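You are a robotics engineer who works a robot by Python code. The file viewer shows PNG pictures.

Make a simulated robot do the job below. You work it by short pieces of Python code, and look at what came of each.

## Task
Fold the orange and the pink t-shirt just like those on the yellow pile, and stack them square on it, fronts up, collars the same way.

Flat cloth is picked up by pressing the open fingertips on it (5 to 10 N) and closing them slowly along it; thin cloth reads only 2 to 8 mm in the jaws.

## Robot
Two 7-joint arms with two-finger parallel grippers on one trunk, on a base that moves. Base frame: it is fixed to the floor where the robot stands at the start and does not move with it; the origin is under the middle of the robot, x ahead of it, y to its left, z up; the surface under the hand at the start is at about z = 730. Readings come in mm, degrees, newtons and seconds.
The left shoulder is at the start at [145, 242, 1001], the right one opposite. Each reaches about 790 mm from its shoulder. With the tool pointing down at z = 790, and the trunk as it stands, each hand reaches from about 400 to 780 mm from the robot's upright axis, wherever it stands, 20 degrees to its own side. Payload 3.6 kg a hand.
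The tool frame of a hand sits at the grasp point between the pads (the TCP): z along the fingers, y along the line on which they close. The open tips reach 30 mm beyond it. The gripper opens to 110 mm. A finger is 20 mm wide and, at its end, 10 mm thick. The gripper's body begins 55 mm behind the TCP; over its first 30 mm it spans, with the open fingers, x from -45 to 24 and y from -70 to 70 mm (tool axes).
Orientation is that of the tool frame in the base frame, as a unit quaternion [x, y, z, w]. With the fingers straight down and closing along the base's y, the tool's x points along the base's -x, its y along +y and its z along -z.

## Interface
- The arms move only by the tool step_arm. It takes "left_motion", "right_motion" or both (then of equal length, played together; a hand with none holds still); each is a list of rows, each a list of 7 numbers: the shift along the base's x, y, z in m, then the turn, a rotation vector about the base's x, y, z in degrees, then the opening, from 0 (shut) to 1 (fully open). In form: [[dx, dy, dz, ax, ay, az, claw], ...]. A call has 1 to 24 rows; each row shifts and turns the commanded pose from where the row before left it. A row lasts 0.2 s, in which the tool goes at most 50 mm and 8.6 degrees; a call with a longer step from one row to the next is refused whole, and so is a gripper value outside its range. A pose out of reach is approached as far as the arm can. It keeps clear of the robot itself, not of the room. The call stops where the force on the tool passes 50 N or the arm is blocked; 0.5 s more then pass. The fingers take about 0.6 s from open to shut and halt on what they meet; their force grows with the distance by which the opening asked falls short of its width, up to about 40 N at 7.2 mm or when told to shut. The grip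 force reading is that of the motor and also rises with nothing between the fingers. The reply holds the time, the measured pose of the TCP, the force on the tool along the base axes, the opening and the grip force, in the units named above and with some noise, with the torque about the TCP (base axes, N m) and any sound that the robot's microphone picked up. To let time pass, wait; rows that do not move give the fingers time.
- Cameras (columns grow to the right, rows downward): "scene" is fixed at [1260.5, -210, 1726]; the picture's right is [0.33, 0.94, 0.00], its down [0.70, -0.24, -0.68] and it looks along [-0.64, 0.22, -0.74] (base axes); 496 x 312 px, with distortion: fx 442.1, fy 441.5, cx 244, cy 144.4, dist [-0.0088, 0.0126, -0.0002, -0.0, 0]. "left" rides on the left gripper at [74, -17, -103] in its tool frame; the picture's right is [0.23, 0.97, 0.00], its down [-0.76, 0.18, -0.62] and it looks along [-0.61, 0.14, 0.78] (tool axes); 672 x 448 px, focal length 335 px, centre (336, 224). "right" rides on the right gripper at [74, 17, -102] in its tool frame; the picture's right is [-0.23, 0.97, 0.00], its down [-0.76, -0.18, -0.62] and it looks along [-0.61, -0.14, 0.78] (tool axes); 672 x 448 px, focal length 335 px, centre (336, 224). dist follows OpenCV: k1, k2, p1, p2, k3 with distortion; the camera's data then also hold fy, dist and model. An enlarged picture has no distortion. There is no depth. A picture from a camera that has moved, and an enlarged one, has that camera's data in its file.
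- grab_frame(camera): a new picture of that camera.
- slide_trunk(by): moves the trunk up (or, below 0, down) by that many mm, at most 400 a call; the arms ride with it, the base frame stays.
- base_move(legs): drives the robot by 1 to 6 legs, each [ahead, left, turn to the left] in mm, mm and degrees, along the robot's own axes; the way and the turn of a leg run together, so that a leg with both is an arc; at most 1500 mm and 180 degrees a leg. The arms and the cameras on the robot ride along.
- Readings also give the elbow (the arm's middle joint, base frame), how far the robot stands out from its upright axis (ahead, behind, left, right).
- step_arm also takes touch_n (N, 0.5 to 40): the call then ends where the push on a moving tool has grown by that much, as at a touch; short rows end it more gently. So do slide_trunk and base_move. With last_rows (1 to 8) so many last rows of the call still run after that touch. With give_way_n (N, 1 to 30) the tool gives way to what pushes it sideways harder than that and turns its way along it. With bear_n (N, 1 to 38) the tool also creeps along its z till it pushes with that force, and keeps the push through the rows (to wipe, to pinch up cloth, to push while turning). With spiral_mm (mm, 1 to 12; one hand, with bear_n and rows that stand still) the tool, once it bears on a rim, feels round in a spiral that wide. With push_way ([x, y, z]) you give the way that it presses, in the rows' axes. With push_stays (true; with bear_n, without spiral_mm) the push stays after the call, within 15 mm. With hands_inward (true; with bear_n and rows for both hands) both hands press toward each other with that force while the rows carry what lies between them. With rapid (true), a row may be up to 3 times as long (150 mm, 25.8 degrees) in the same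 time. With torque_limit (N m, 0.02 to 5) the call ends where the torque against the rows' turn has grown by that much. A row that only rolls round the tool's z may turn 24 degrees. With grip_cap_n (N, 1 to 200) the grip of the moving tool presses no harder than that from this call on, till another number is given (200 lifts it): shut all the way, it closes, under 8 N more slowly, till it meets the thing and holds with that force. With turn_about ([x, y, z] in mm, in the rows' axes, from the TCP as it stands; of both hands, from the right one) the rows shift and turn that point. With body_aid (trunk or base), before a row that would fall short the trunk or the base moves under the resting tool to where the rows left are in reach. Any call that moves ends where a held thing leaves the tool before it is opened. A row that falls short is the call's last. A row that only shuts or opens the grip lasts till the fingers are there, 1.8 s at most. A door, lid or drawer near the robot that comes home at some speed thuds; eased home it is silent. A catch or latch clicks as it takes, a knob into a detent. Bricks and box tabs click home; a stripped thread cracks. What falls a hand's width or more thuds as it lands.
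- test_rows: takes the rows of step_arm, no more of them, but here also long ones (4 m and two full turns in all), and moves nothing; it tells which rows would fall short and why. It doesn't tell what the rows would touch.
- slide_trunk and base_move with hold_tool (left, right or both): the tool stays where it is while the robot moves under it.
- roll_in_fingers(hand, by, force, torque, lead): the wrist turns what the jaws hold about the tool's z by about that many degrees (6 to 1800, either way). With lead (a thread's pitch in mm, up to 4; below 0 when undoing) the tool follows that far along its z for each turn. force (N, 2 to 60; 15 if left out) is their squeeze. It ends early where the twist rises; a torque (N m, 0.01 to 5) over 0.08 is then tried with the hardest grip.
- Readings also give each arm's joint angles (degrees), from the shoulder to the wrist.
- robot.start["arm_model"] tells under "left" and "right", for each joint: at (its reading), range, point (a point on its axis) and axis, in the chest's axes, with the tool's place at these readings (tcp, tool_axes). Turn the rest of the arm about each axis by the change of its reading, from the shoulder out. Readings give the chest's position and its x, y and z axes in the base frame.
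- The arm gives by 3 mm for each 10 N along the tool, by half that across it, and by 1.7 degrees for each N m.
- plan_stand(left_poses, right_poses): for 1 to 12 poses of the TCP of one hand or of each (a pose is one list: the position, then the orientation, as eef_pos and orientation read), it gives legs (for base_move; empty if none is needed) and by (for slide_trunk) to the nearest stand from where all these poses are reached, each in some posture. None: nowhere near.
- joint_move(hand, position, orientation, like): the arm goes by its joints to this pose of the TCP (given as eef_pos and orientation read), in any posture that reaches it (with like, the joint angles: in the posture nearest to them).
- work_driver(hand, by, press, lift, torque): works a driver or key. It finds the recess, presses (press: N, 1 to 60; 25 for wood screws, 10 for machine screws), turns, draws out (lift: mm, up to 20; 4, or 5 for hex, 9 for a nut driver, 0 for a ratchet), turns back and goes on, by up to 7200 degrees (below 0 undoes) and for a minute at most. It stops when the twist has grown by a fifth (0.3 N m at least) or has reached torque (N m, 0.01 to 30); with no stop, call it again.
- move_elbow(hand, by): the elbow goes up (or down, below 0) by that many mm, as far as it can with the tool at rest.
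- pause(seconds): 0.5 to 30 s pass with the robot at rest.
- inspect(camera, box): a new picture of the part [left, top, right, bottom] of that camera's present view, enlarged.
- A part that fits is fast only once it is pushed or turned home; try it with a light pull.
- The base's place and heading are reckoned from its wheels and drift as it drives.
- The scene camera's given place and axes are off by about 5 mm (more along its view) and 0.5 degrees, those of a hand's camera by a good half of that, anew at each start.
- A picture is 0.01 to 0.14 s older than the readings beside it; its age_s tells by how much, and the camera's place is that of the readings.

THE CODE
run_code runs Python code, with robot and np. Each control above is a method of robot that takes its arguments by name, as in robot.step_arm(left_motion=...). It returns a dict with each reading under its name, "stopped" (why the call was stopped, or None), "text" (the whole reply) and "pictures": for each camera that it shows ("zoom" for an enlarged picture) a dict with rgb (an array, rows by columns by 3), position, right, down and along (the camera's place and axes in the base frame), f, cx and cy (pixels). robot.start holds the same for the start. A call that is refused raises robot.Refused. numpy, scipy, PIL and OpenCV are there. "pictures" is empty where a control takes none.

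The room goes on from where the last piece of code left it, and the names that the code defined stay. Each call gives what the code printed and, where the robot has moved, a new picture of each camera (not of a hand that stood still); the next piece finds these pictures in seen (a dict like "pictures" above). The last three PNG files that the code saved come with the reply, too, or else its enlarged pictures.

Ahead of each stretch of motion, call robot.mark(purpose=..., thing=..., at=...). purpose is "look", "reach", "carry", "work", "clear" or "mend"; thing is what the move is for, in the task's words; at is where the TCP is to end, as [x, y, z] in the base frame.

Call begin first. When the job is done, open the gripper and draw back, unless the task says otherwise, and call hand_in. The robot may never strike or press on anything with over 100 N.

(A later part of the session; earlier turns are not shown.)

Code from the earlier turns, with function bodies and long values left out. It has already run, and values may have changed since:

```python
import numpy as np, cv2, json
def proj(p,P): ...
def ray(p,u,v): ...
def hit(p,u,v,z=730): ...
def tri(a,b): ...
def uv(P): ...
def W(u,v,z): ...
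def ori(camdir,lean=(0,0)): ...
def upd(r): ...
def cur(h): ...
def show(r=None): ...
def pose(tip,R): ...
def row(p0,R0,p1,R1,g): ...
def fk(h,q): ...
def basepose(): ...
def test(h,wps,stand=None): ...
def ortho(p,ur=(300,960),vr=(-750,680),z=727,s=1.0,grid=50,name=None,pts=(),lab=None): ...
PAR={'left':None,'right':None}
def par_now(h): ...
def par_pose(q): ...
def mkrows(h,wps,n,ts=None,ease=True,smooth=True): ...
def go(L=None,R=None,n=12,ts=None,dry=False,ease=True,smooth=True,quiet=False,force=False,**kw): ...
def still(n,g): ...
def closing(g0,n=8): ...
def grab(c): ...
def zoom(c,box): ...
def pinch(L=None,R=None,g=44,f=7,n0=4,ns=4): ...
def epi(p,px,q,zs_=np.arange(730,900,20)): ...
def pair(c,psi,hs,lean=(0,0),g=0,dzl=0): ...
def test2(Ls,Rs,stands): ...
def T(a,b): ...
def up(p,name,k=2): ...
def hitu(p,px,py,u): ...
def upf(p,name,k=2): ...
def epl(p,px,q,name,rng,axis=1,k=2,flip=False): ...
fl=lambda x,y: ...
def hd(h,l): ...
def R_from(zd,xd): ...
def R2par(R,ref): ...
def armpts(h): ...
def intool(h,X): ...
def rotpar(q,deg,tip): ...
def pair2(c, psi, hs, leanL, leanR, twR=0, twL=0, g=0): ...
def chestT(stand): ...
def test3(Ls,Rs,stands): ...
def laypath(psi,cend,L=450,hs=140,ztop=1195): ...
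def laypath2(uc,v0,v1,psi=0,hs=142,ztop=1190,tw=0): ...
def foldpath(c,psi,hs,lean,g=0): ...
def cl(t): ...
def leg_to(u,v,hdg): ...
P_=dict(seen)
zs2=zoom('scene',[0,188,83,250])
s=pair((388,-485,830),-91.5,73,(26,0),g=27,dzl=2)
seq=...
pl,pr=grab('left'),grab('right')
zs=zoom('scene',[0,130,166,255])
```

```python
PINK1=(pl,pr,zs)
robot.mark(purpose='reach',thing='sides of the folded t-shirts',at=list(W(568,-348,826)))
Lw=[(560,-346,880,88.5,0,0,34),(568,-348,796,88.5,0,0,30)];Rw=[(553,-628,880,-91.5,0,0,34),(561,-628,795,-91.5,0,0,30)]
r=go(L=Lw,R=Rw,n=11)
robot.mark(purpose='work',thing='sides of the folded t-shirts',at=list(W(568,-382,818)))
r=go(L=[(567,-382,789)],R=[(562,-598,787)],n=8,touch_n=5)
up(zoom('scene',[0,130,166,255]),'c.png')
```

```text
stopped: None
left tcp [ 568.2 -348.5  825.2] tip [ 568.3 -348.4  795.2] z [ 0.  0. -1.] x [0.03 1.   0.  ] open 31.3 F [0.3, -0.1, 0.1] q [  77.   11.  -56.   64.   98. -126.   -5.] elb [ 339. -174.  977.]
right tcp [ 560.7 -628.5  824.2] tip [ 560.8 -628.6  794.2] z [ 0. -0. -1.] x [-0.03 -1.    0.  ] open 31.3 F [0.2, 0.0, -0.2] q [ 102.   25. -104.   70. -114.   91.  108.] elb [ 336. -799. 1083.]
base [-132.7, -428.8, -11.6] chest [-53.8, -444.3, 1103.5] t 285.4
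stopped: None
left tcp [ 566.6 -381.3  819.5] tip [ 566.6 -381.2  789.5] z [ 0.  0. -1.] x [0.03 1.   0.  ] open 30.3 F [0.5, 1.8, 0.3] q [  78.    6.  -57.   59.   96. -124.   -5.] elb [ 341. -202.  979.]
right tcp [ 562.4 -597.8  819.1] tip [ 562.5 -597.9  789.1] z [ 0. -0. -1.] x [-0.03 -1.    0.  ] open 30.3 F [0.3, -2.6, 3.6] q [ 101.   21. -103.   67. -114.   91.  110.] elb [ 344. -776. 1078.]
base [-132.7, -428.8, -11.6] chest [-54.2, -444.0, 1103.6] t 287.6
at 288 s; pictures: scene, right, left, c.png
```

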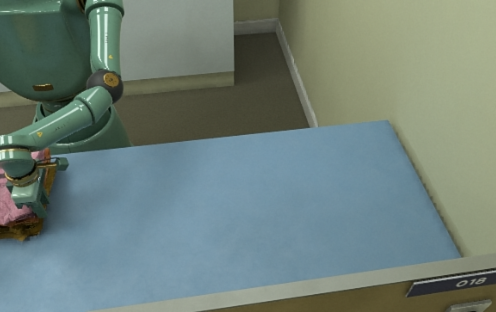

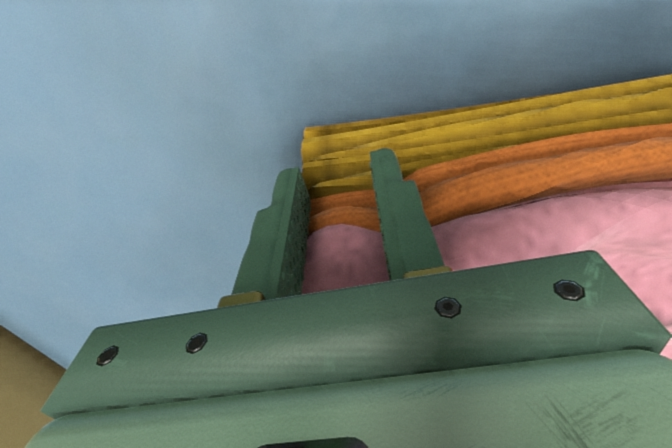

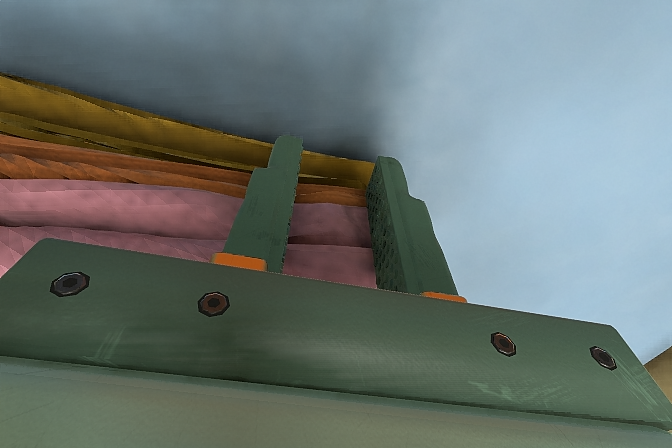

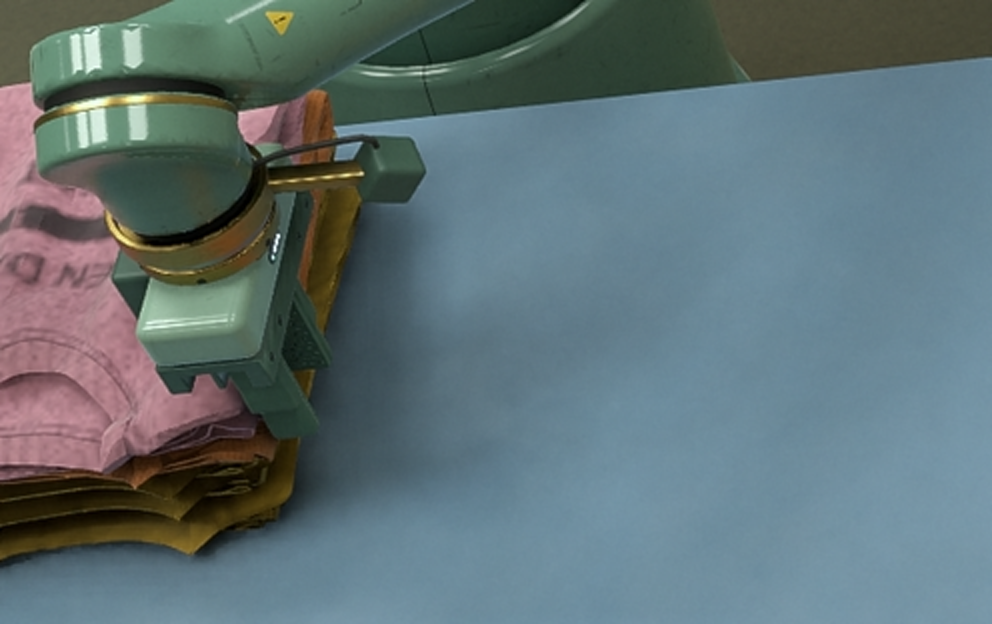

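```python
robot.mark(purpose='clear',thing='sides of the folded t-shirts',at=list(W(560,-345,900)))
r=go(L=[(567,-362,792),(560,-345,830),(520,-345,920,88.5,0,0,80)],R=[(562,-618,793),(555,-632,830),(515,-630,920,-91.5,0,0,80)],n=10)
pl,pr=grab('left'),grab('right')
ortho(pl,ur=(320,700),vr=(-680,-300),z=820,s=2.2,name='a.png')
ortho(pr,ur=(320,700),vr=(-680,-300),z=820,s=2.2,name='b.png')
zs=zoom('scene',[0,130,166,255]);up(zs,'c.png')
```

```text
stopped: None
left tcp [ 519.2 -345.   949.7] tip [ 519.3 -344.8  919.7] z [ 0.01  0.01 -1.  ] x [0.03 1.   0.01] open 79.6 F [0.5, -0.1, 0.0] q [  92.   20.  -64.   83.  130. -142.   22.] elb [ 352. -127. 1050.]
right tcp [ 515.  -629.8  948.9] tip [ 515.1 -629.8  918.9] z [ 0.  0. -1.] x [-0.03 -1.   -0.  ] open 79.6 F [0.1, -0.3, -0.3] q [ 117.   33. -103.   87. -110.  102.  112.] elb [ 313. -837. 1159.]
base [-132.7, -428.7, -11.6] chest [-53.8, -444.1, 1103.2] t 290.0
at 290 s; pictures: scene, right, left, a.png, b.png, c.png
```

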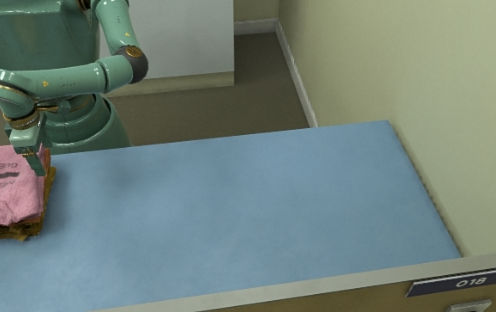

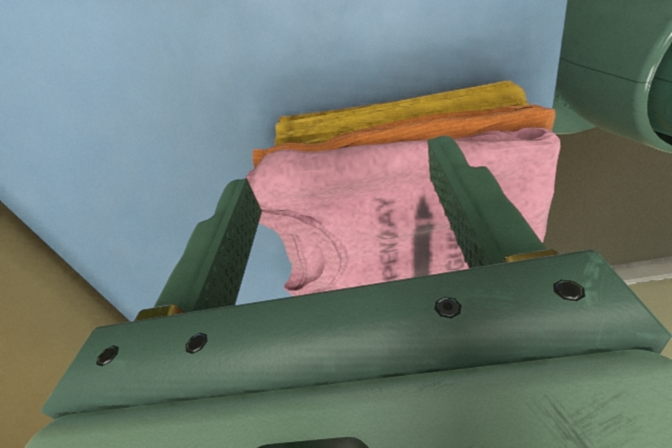

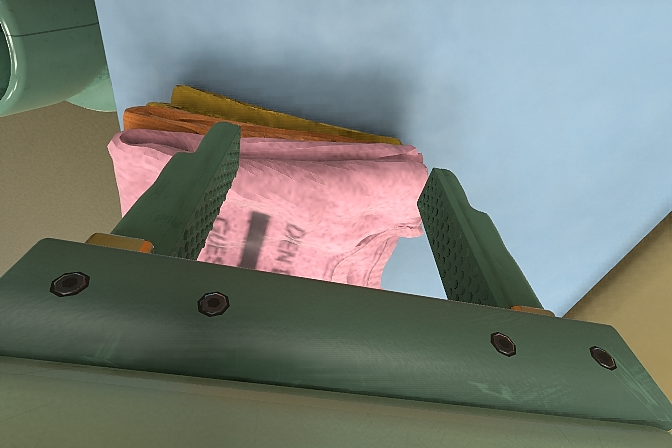

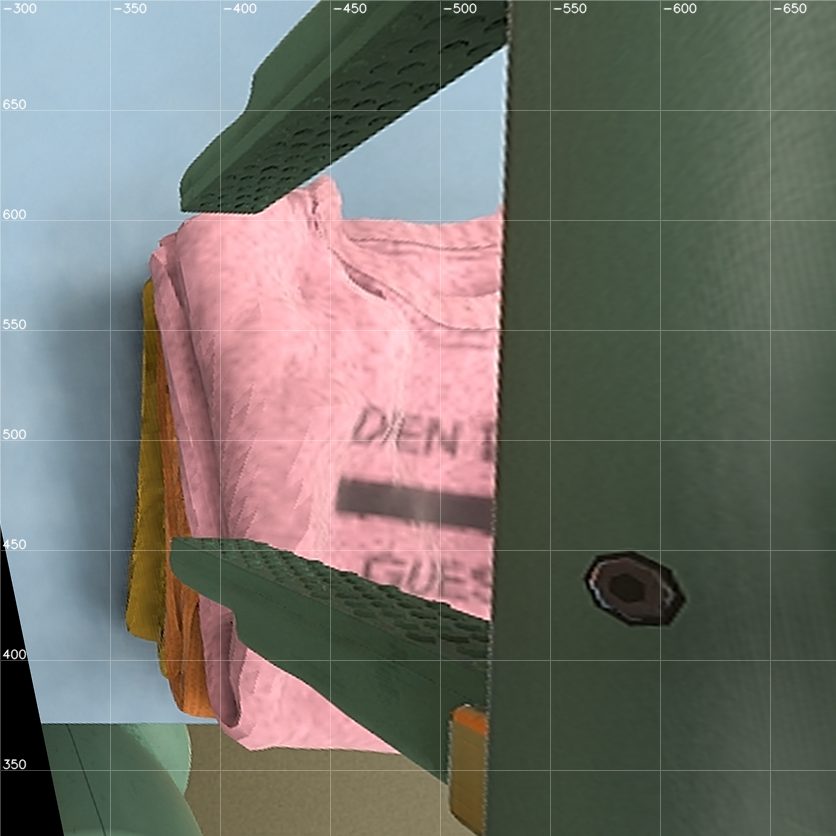

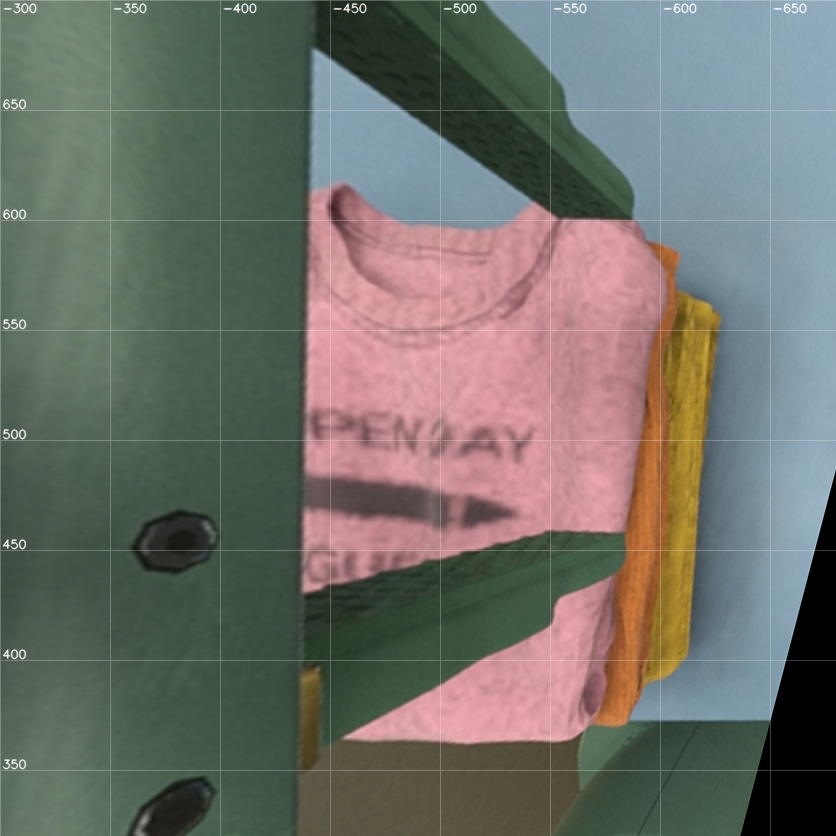

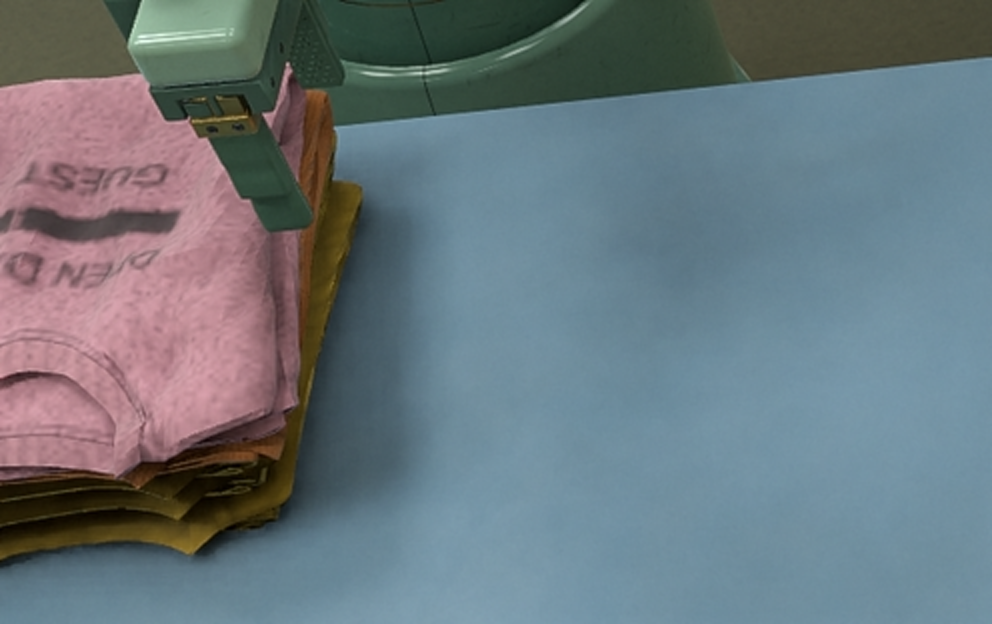

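```python
def wedge(h,P,tilt=12,g=60):
    s=-1 if h=='left' else 1
    l=90-tilt;R=ori(0,(0,s*l));y=uv(R.as_matrix()[:,1]);y=y*np.sign(y[2])
    t=np.array(P,float)+y*g/2
    return (*t,0,0,s*l,g)
Lw=[(545,-325,900,45,0,-40,60),wedge('left',(565,-345,822))];Rw=[(540,-650,900,-45,0,40,60),wedge('right',(560,-630,822))]
go(L=Lw,R=Rw,n=18,dry=True)
Ls=Lw+[wedge('left',(565,-405,818)),wedge('left',(625,-405,824))];Rs=Rw+[wedge('right',(560,-572,818)),wedge('right',(625,-572,824))]
print(cl(test3(Ls,Rs,[None]*4)))
zl=zoom('left',[330,110,450,200]);zr=zoom('right',[235,105,355,195]);zs=zoom('scene',[0,188,83,250])
up(zl,'a.png');up(zr,'b.png');up(zs,'c.png')
```

```text
[(np.float64(10.6), np.float64(7.2)), (np.float64(10.8), np.float64(7.3))] every row is in reach
left : row 4 (row 4: the arm is stretched; short by 5.0 mm and 0.0 degrees) | right : row 4 (row 4: the arm is stretched; short by 19.0 mm and 0.0 degrees)
at 290 s; pictures: scene, a.png, b.png, c.png
```

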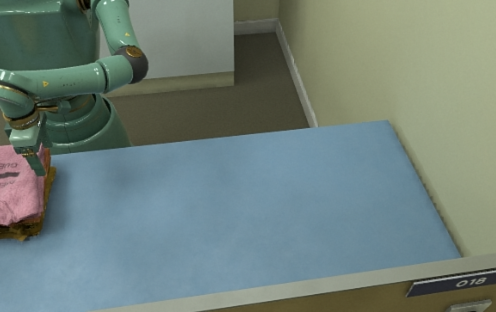

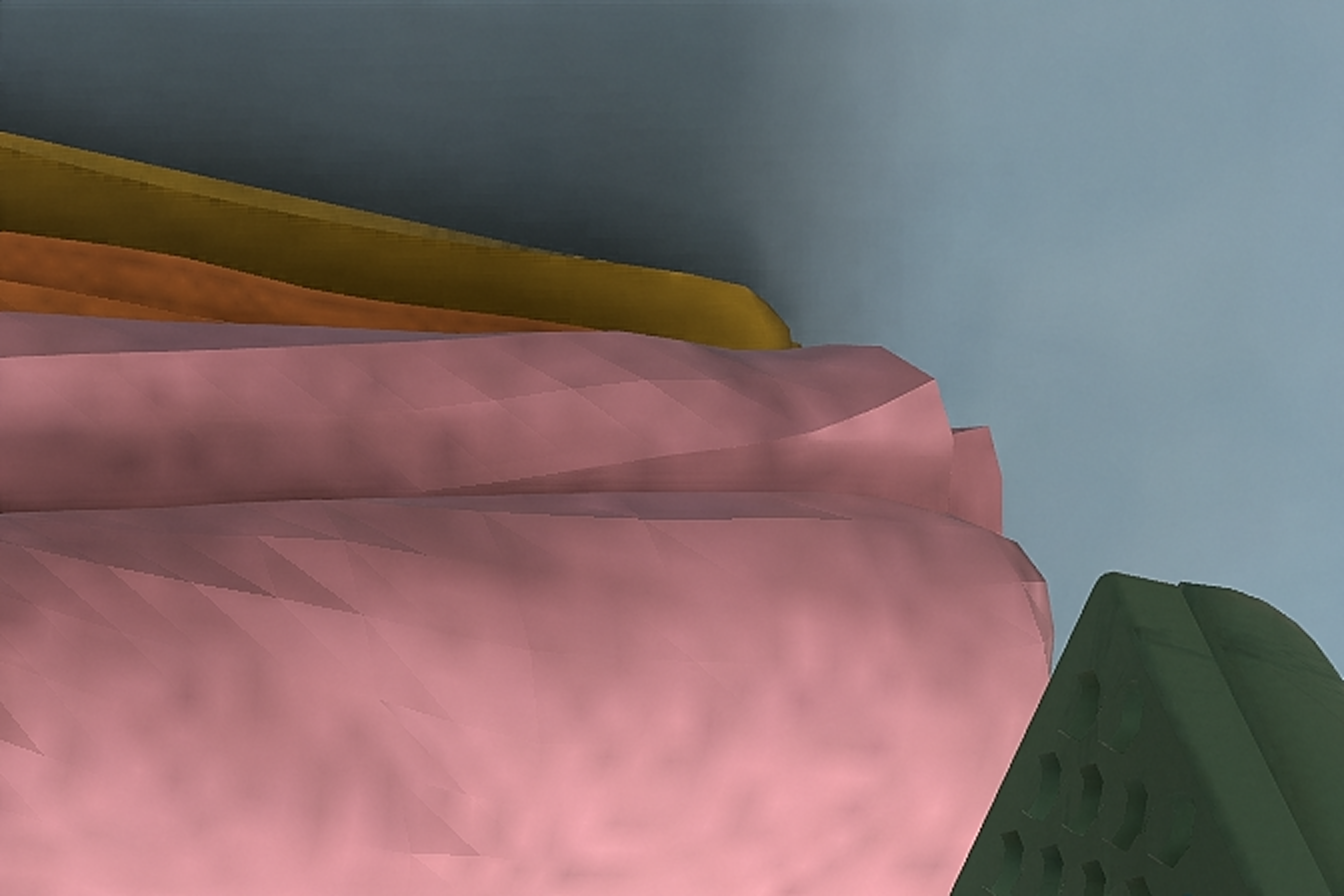

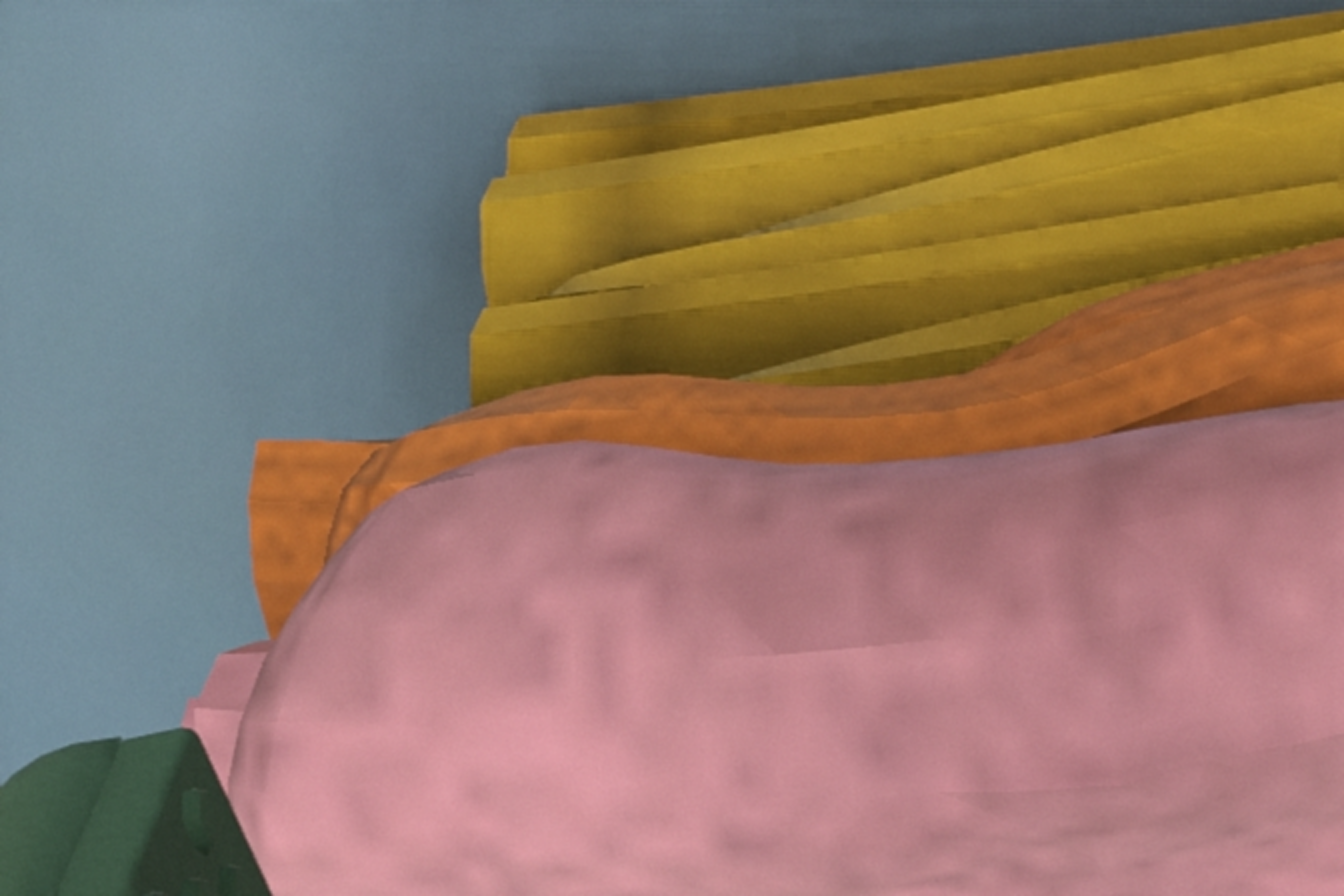

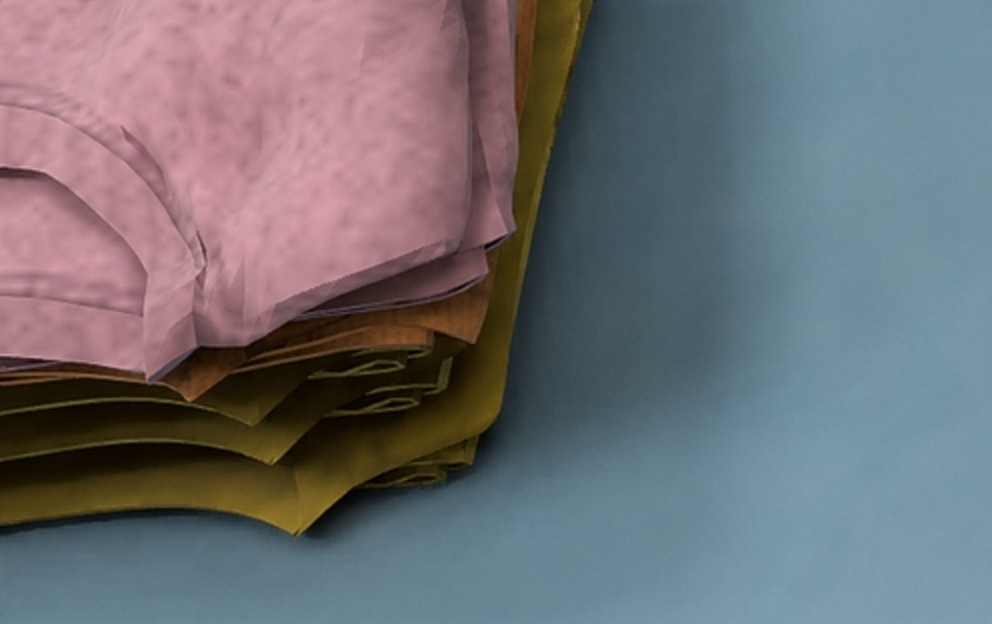

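```python
import inspect as _i
ps=grab('scene'); pl=grab('left'); pr=grab('right')
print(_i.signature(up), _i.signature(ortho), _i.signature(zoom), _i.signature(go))
up(ps,'s_now.png'); up(pl,'l_now.png'); up(pr,'r_now.png')
print(PAR)
```

```text
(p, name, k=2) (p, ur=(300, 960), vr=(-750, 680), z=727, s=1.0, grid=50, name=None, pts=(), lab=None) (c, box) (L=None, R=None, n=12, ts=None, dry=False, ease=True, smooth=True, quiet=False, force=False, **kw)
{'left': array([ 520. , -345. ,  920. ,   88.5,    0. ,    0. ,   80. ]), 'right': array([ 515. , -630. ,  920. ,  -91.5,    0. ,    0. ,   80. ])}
at 290 s; pictures: s_now.png, l_now.png, r_now.png
```

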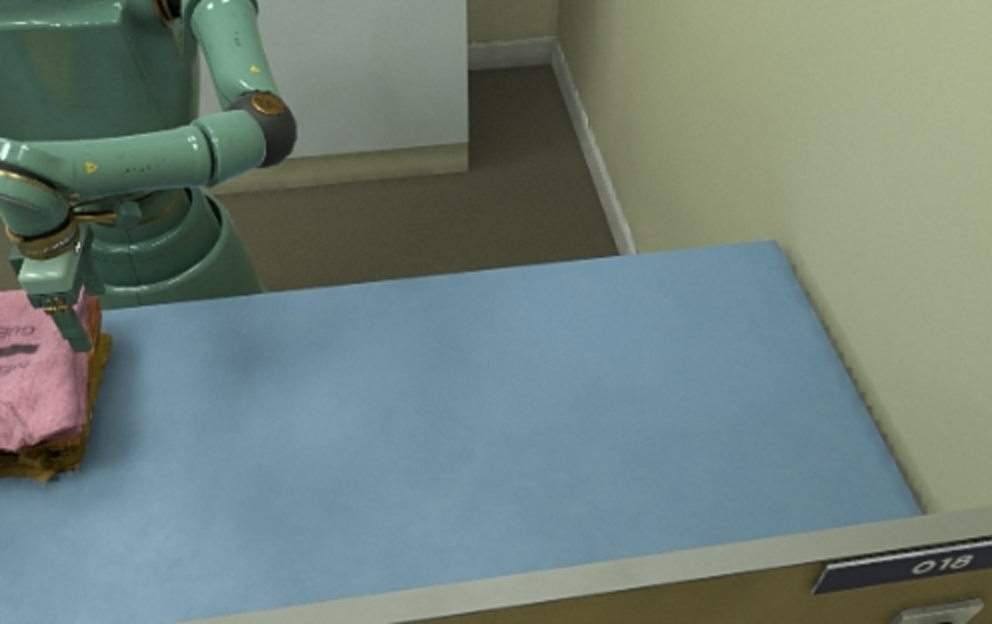

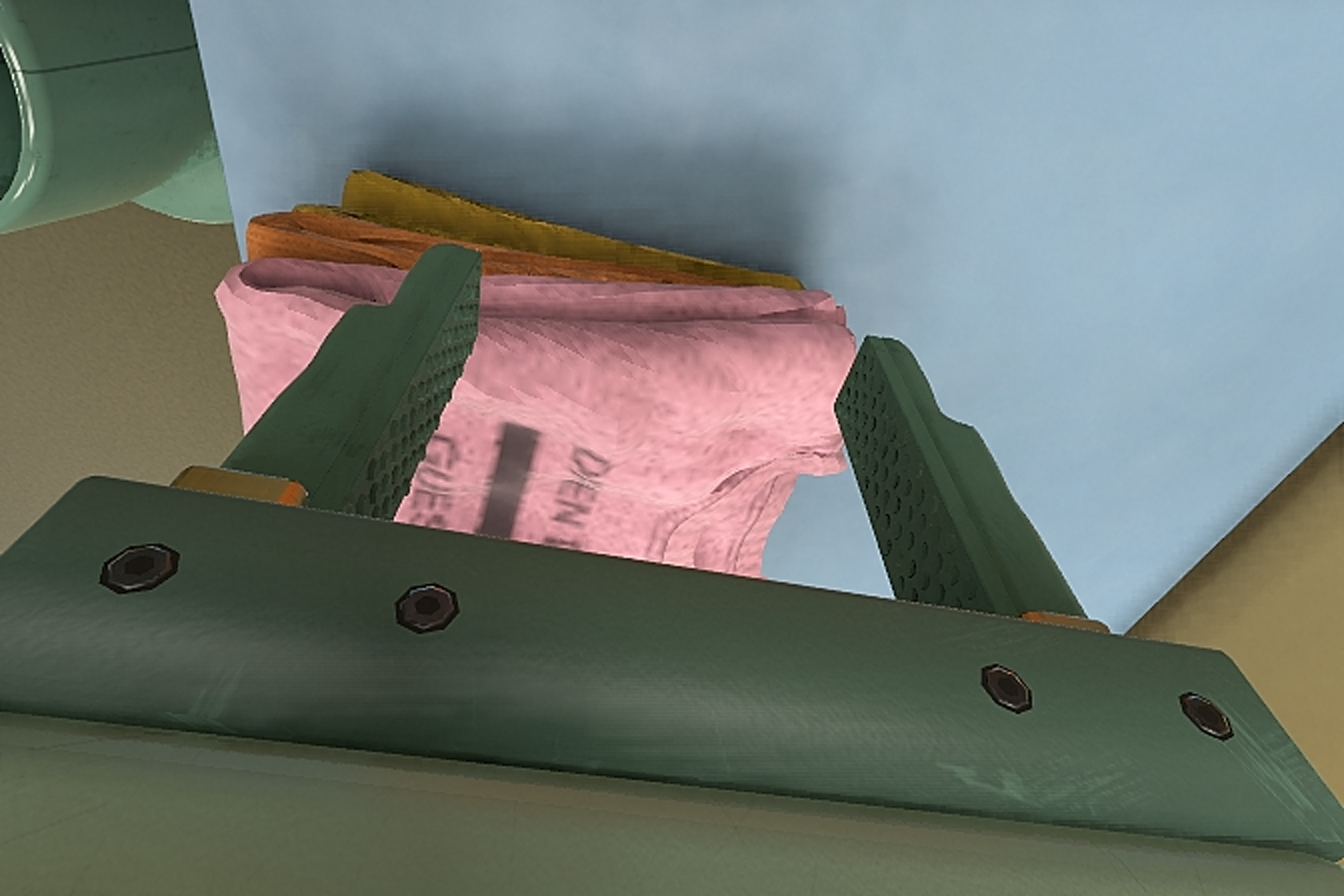

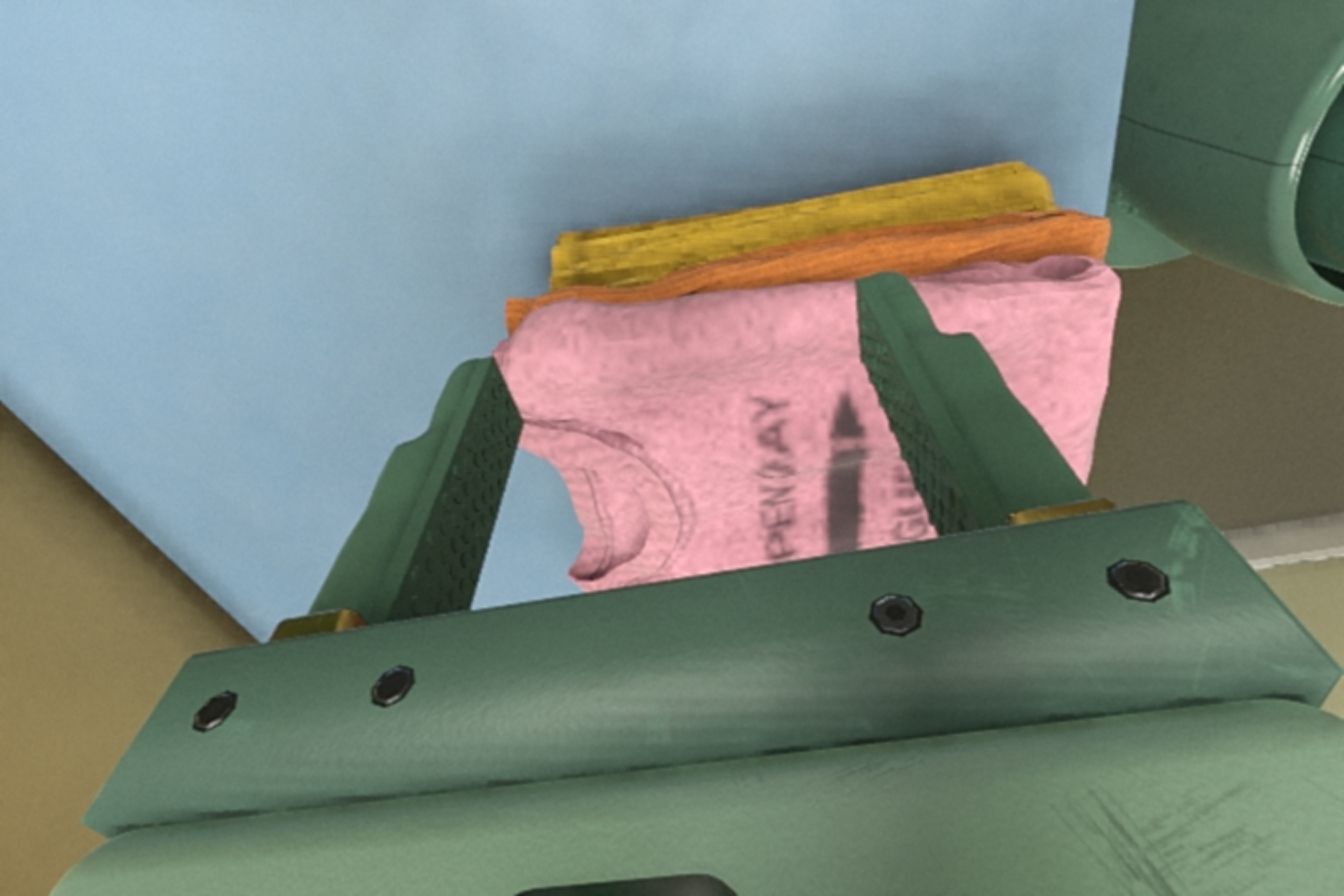

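```python
Lw=[(450,-300,990,88.5,0,0,110)]; Rw=[(450,-660,990,-91.5,0,0,110)]
robot.mark(purpose='clear',thing='stack of folded t-shirts',at=[float(x) for x in W(450,-300,1020)])
r=go(L=Lw,R=Rw,n=7)
ps=grab('scene'); pl=grab('left'); pr=grab('right')
up(ps,'s_end.png'); up(pl,'l_end.png'); up(pr,'r_end.png')
```

```text
stopped: None
left tcp [ 450.8 -300.2 1020.5] tip [ 450.8 -300.3  990.5] z [ 0. -0. -1.] x [ 0.03  1.   -0.  ] open 107.8 F [0.8, -0.4, 0.4] q [ 106.   35.  -72.  102.  148. -138.   30.] elb [ 326.  -54. 1119.]
right tcp [ 450.2 -660.3 1020. ] tip [ 450.3 -660.3  990. ] z [ 0. -0. -1.] x [-0.03 -1.    0.  ] open 107.8 F [0.1, -0.1, -0.2] q [ 128.   43. -102.  103. -108.  111.  112.] elb [ 268. -886. 1195.]
base [-132.7, -428.8, -11.6] chest [-54.4, -444.1, 1104.2] t 291.7
at 292 s; pictures: scene, right, left, s_end.png, l_end.png, r_end.png
```

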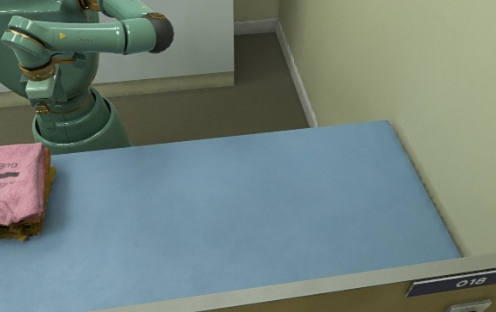

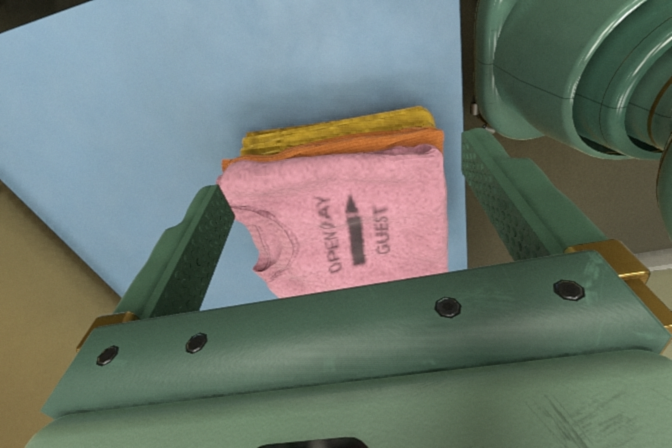

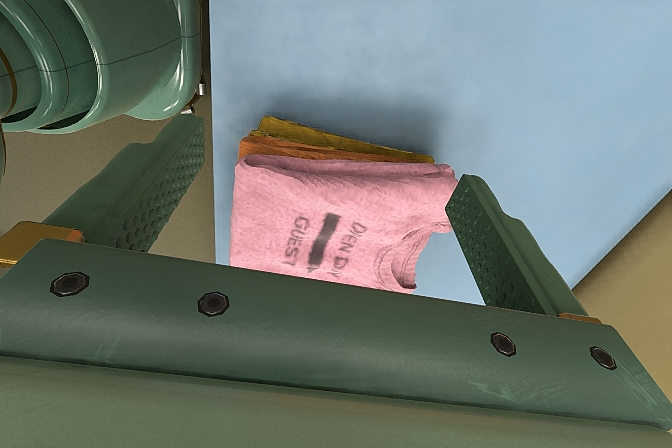

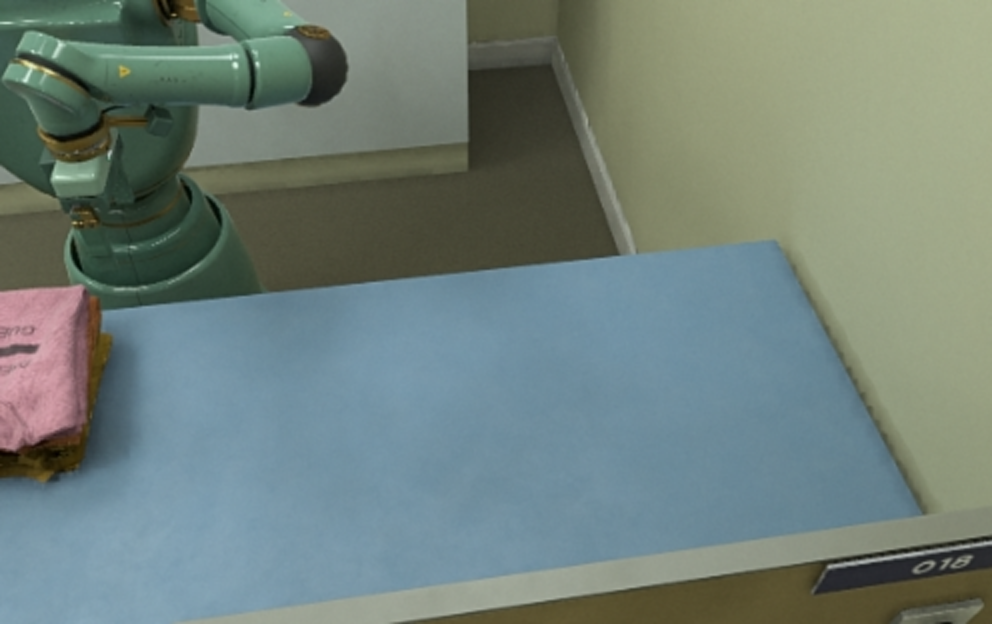

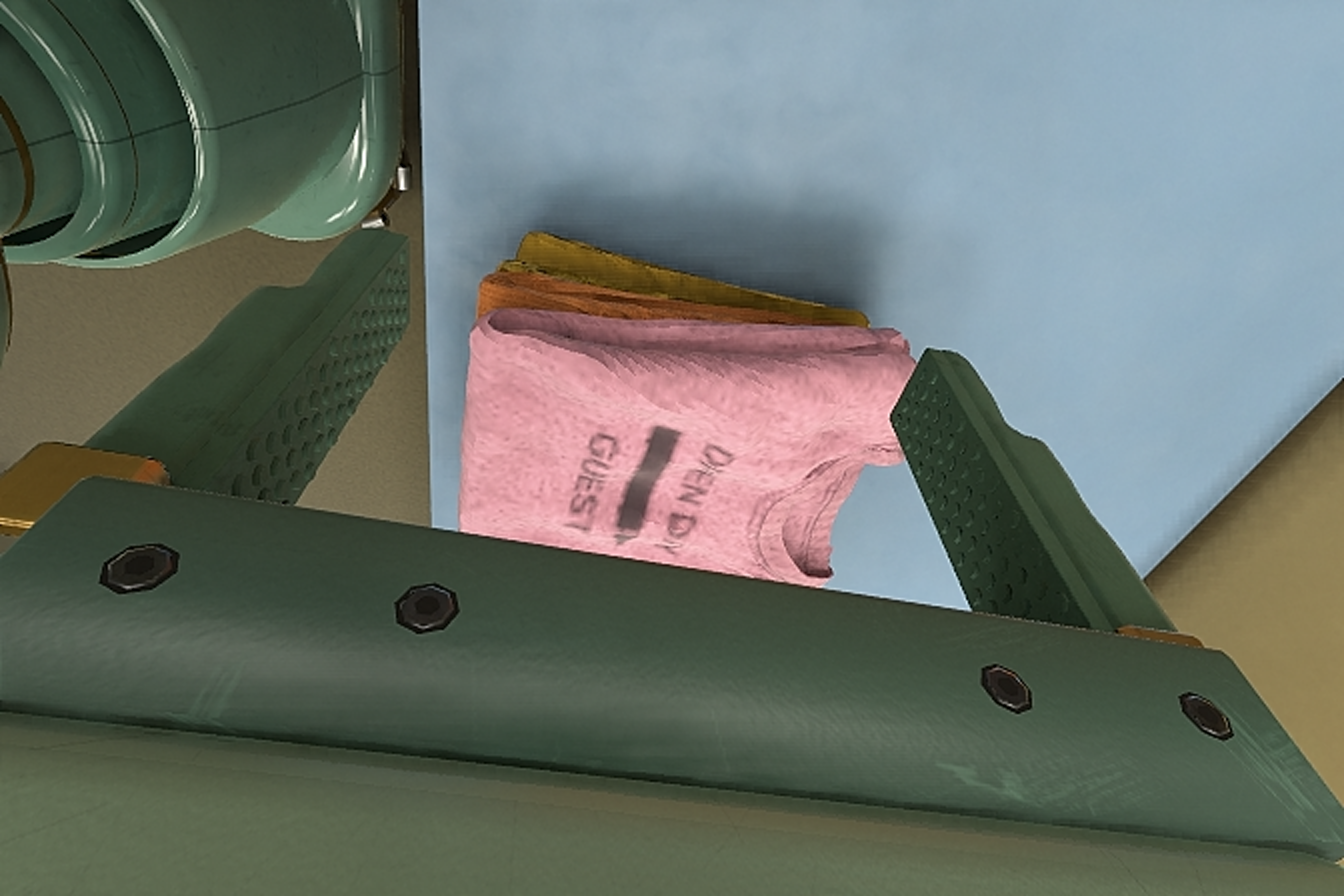

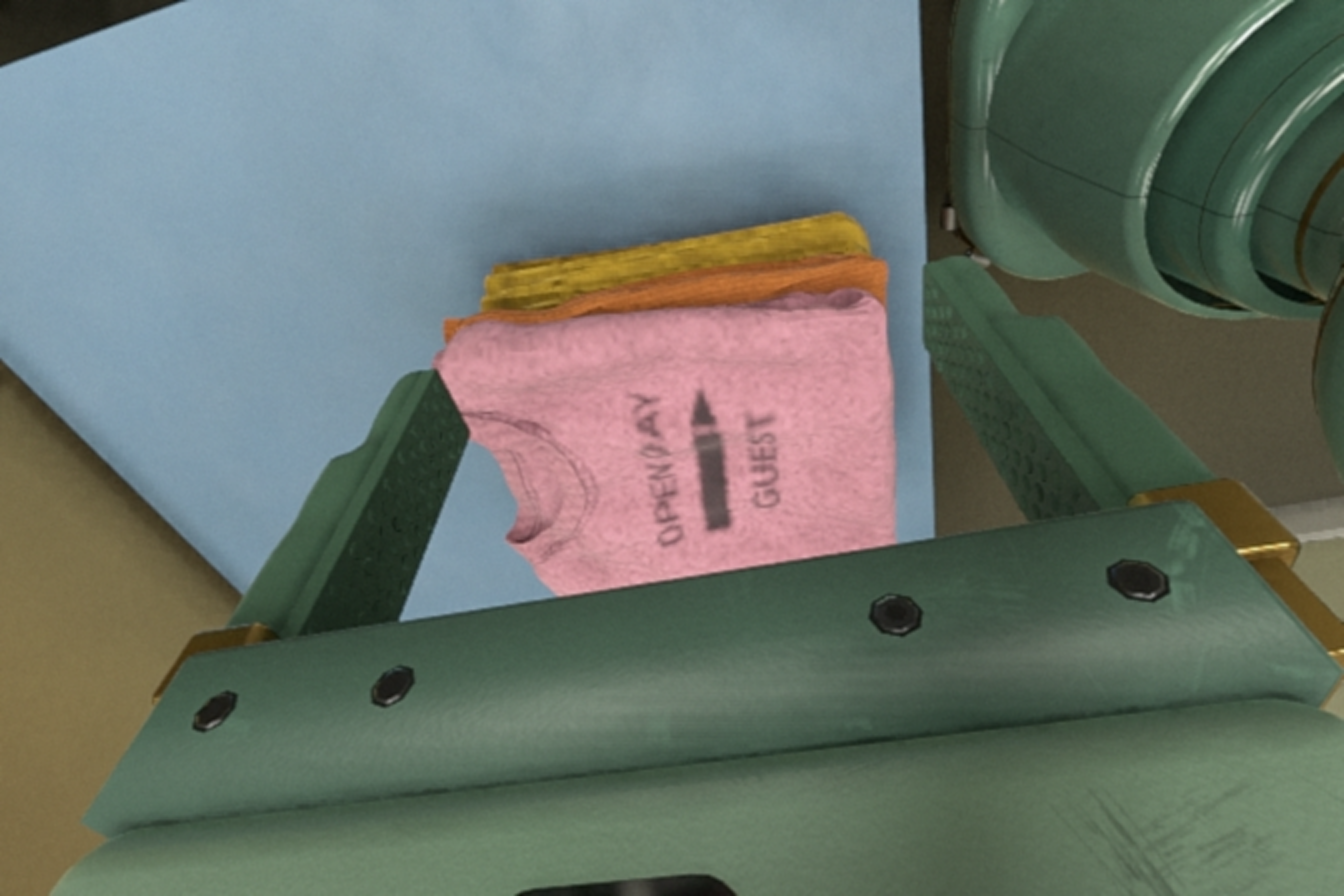

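Request:
hand_in()

```text
Handed in.
```

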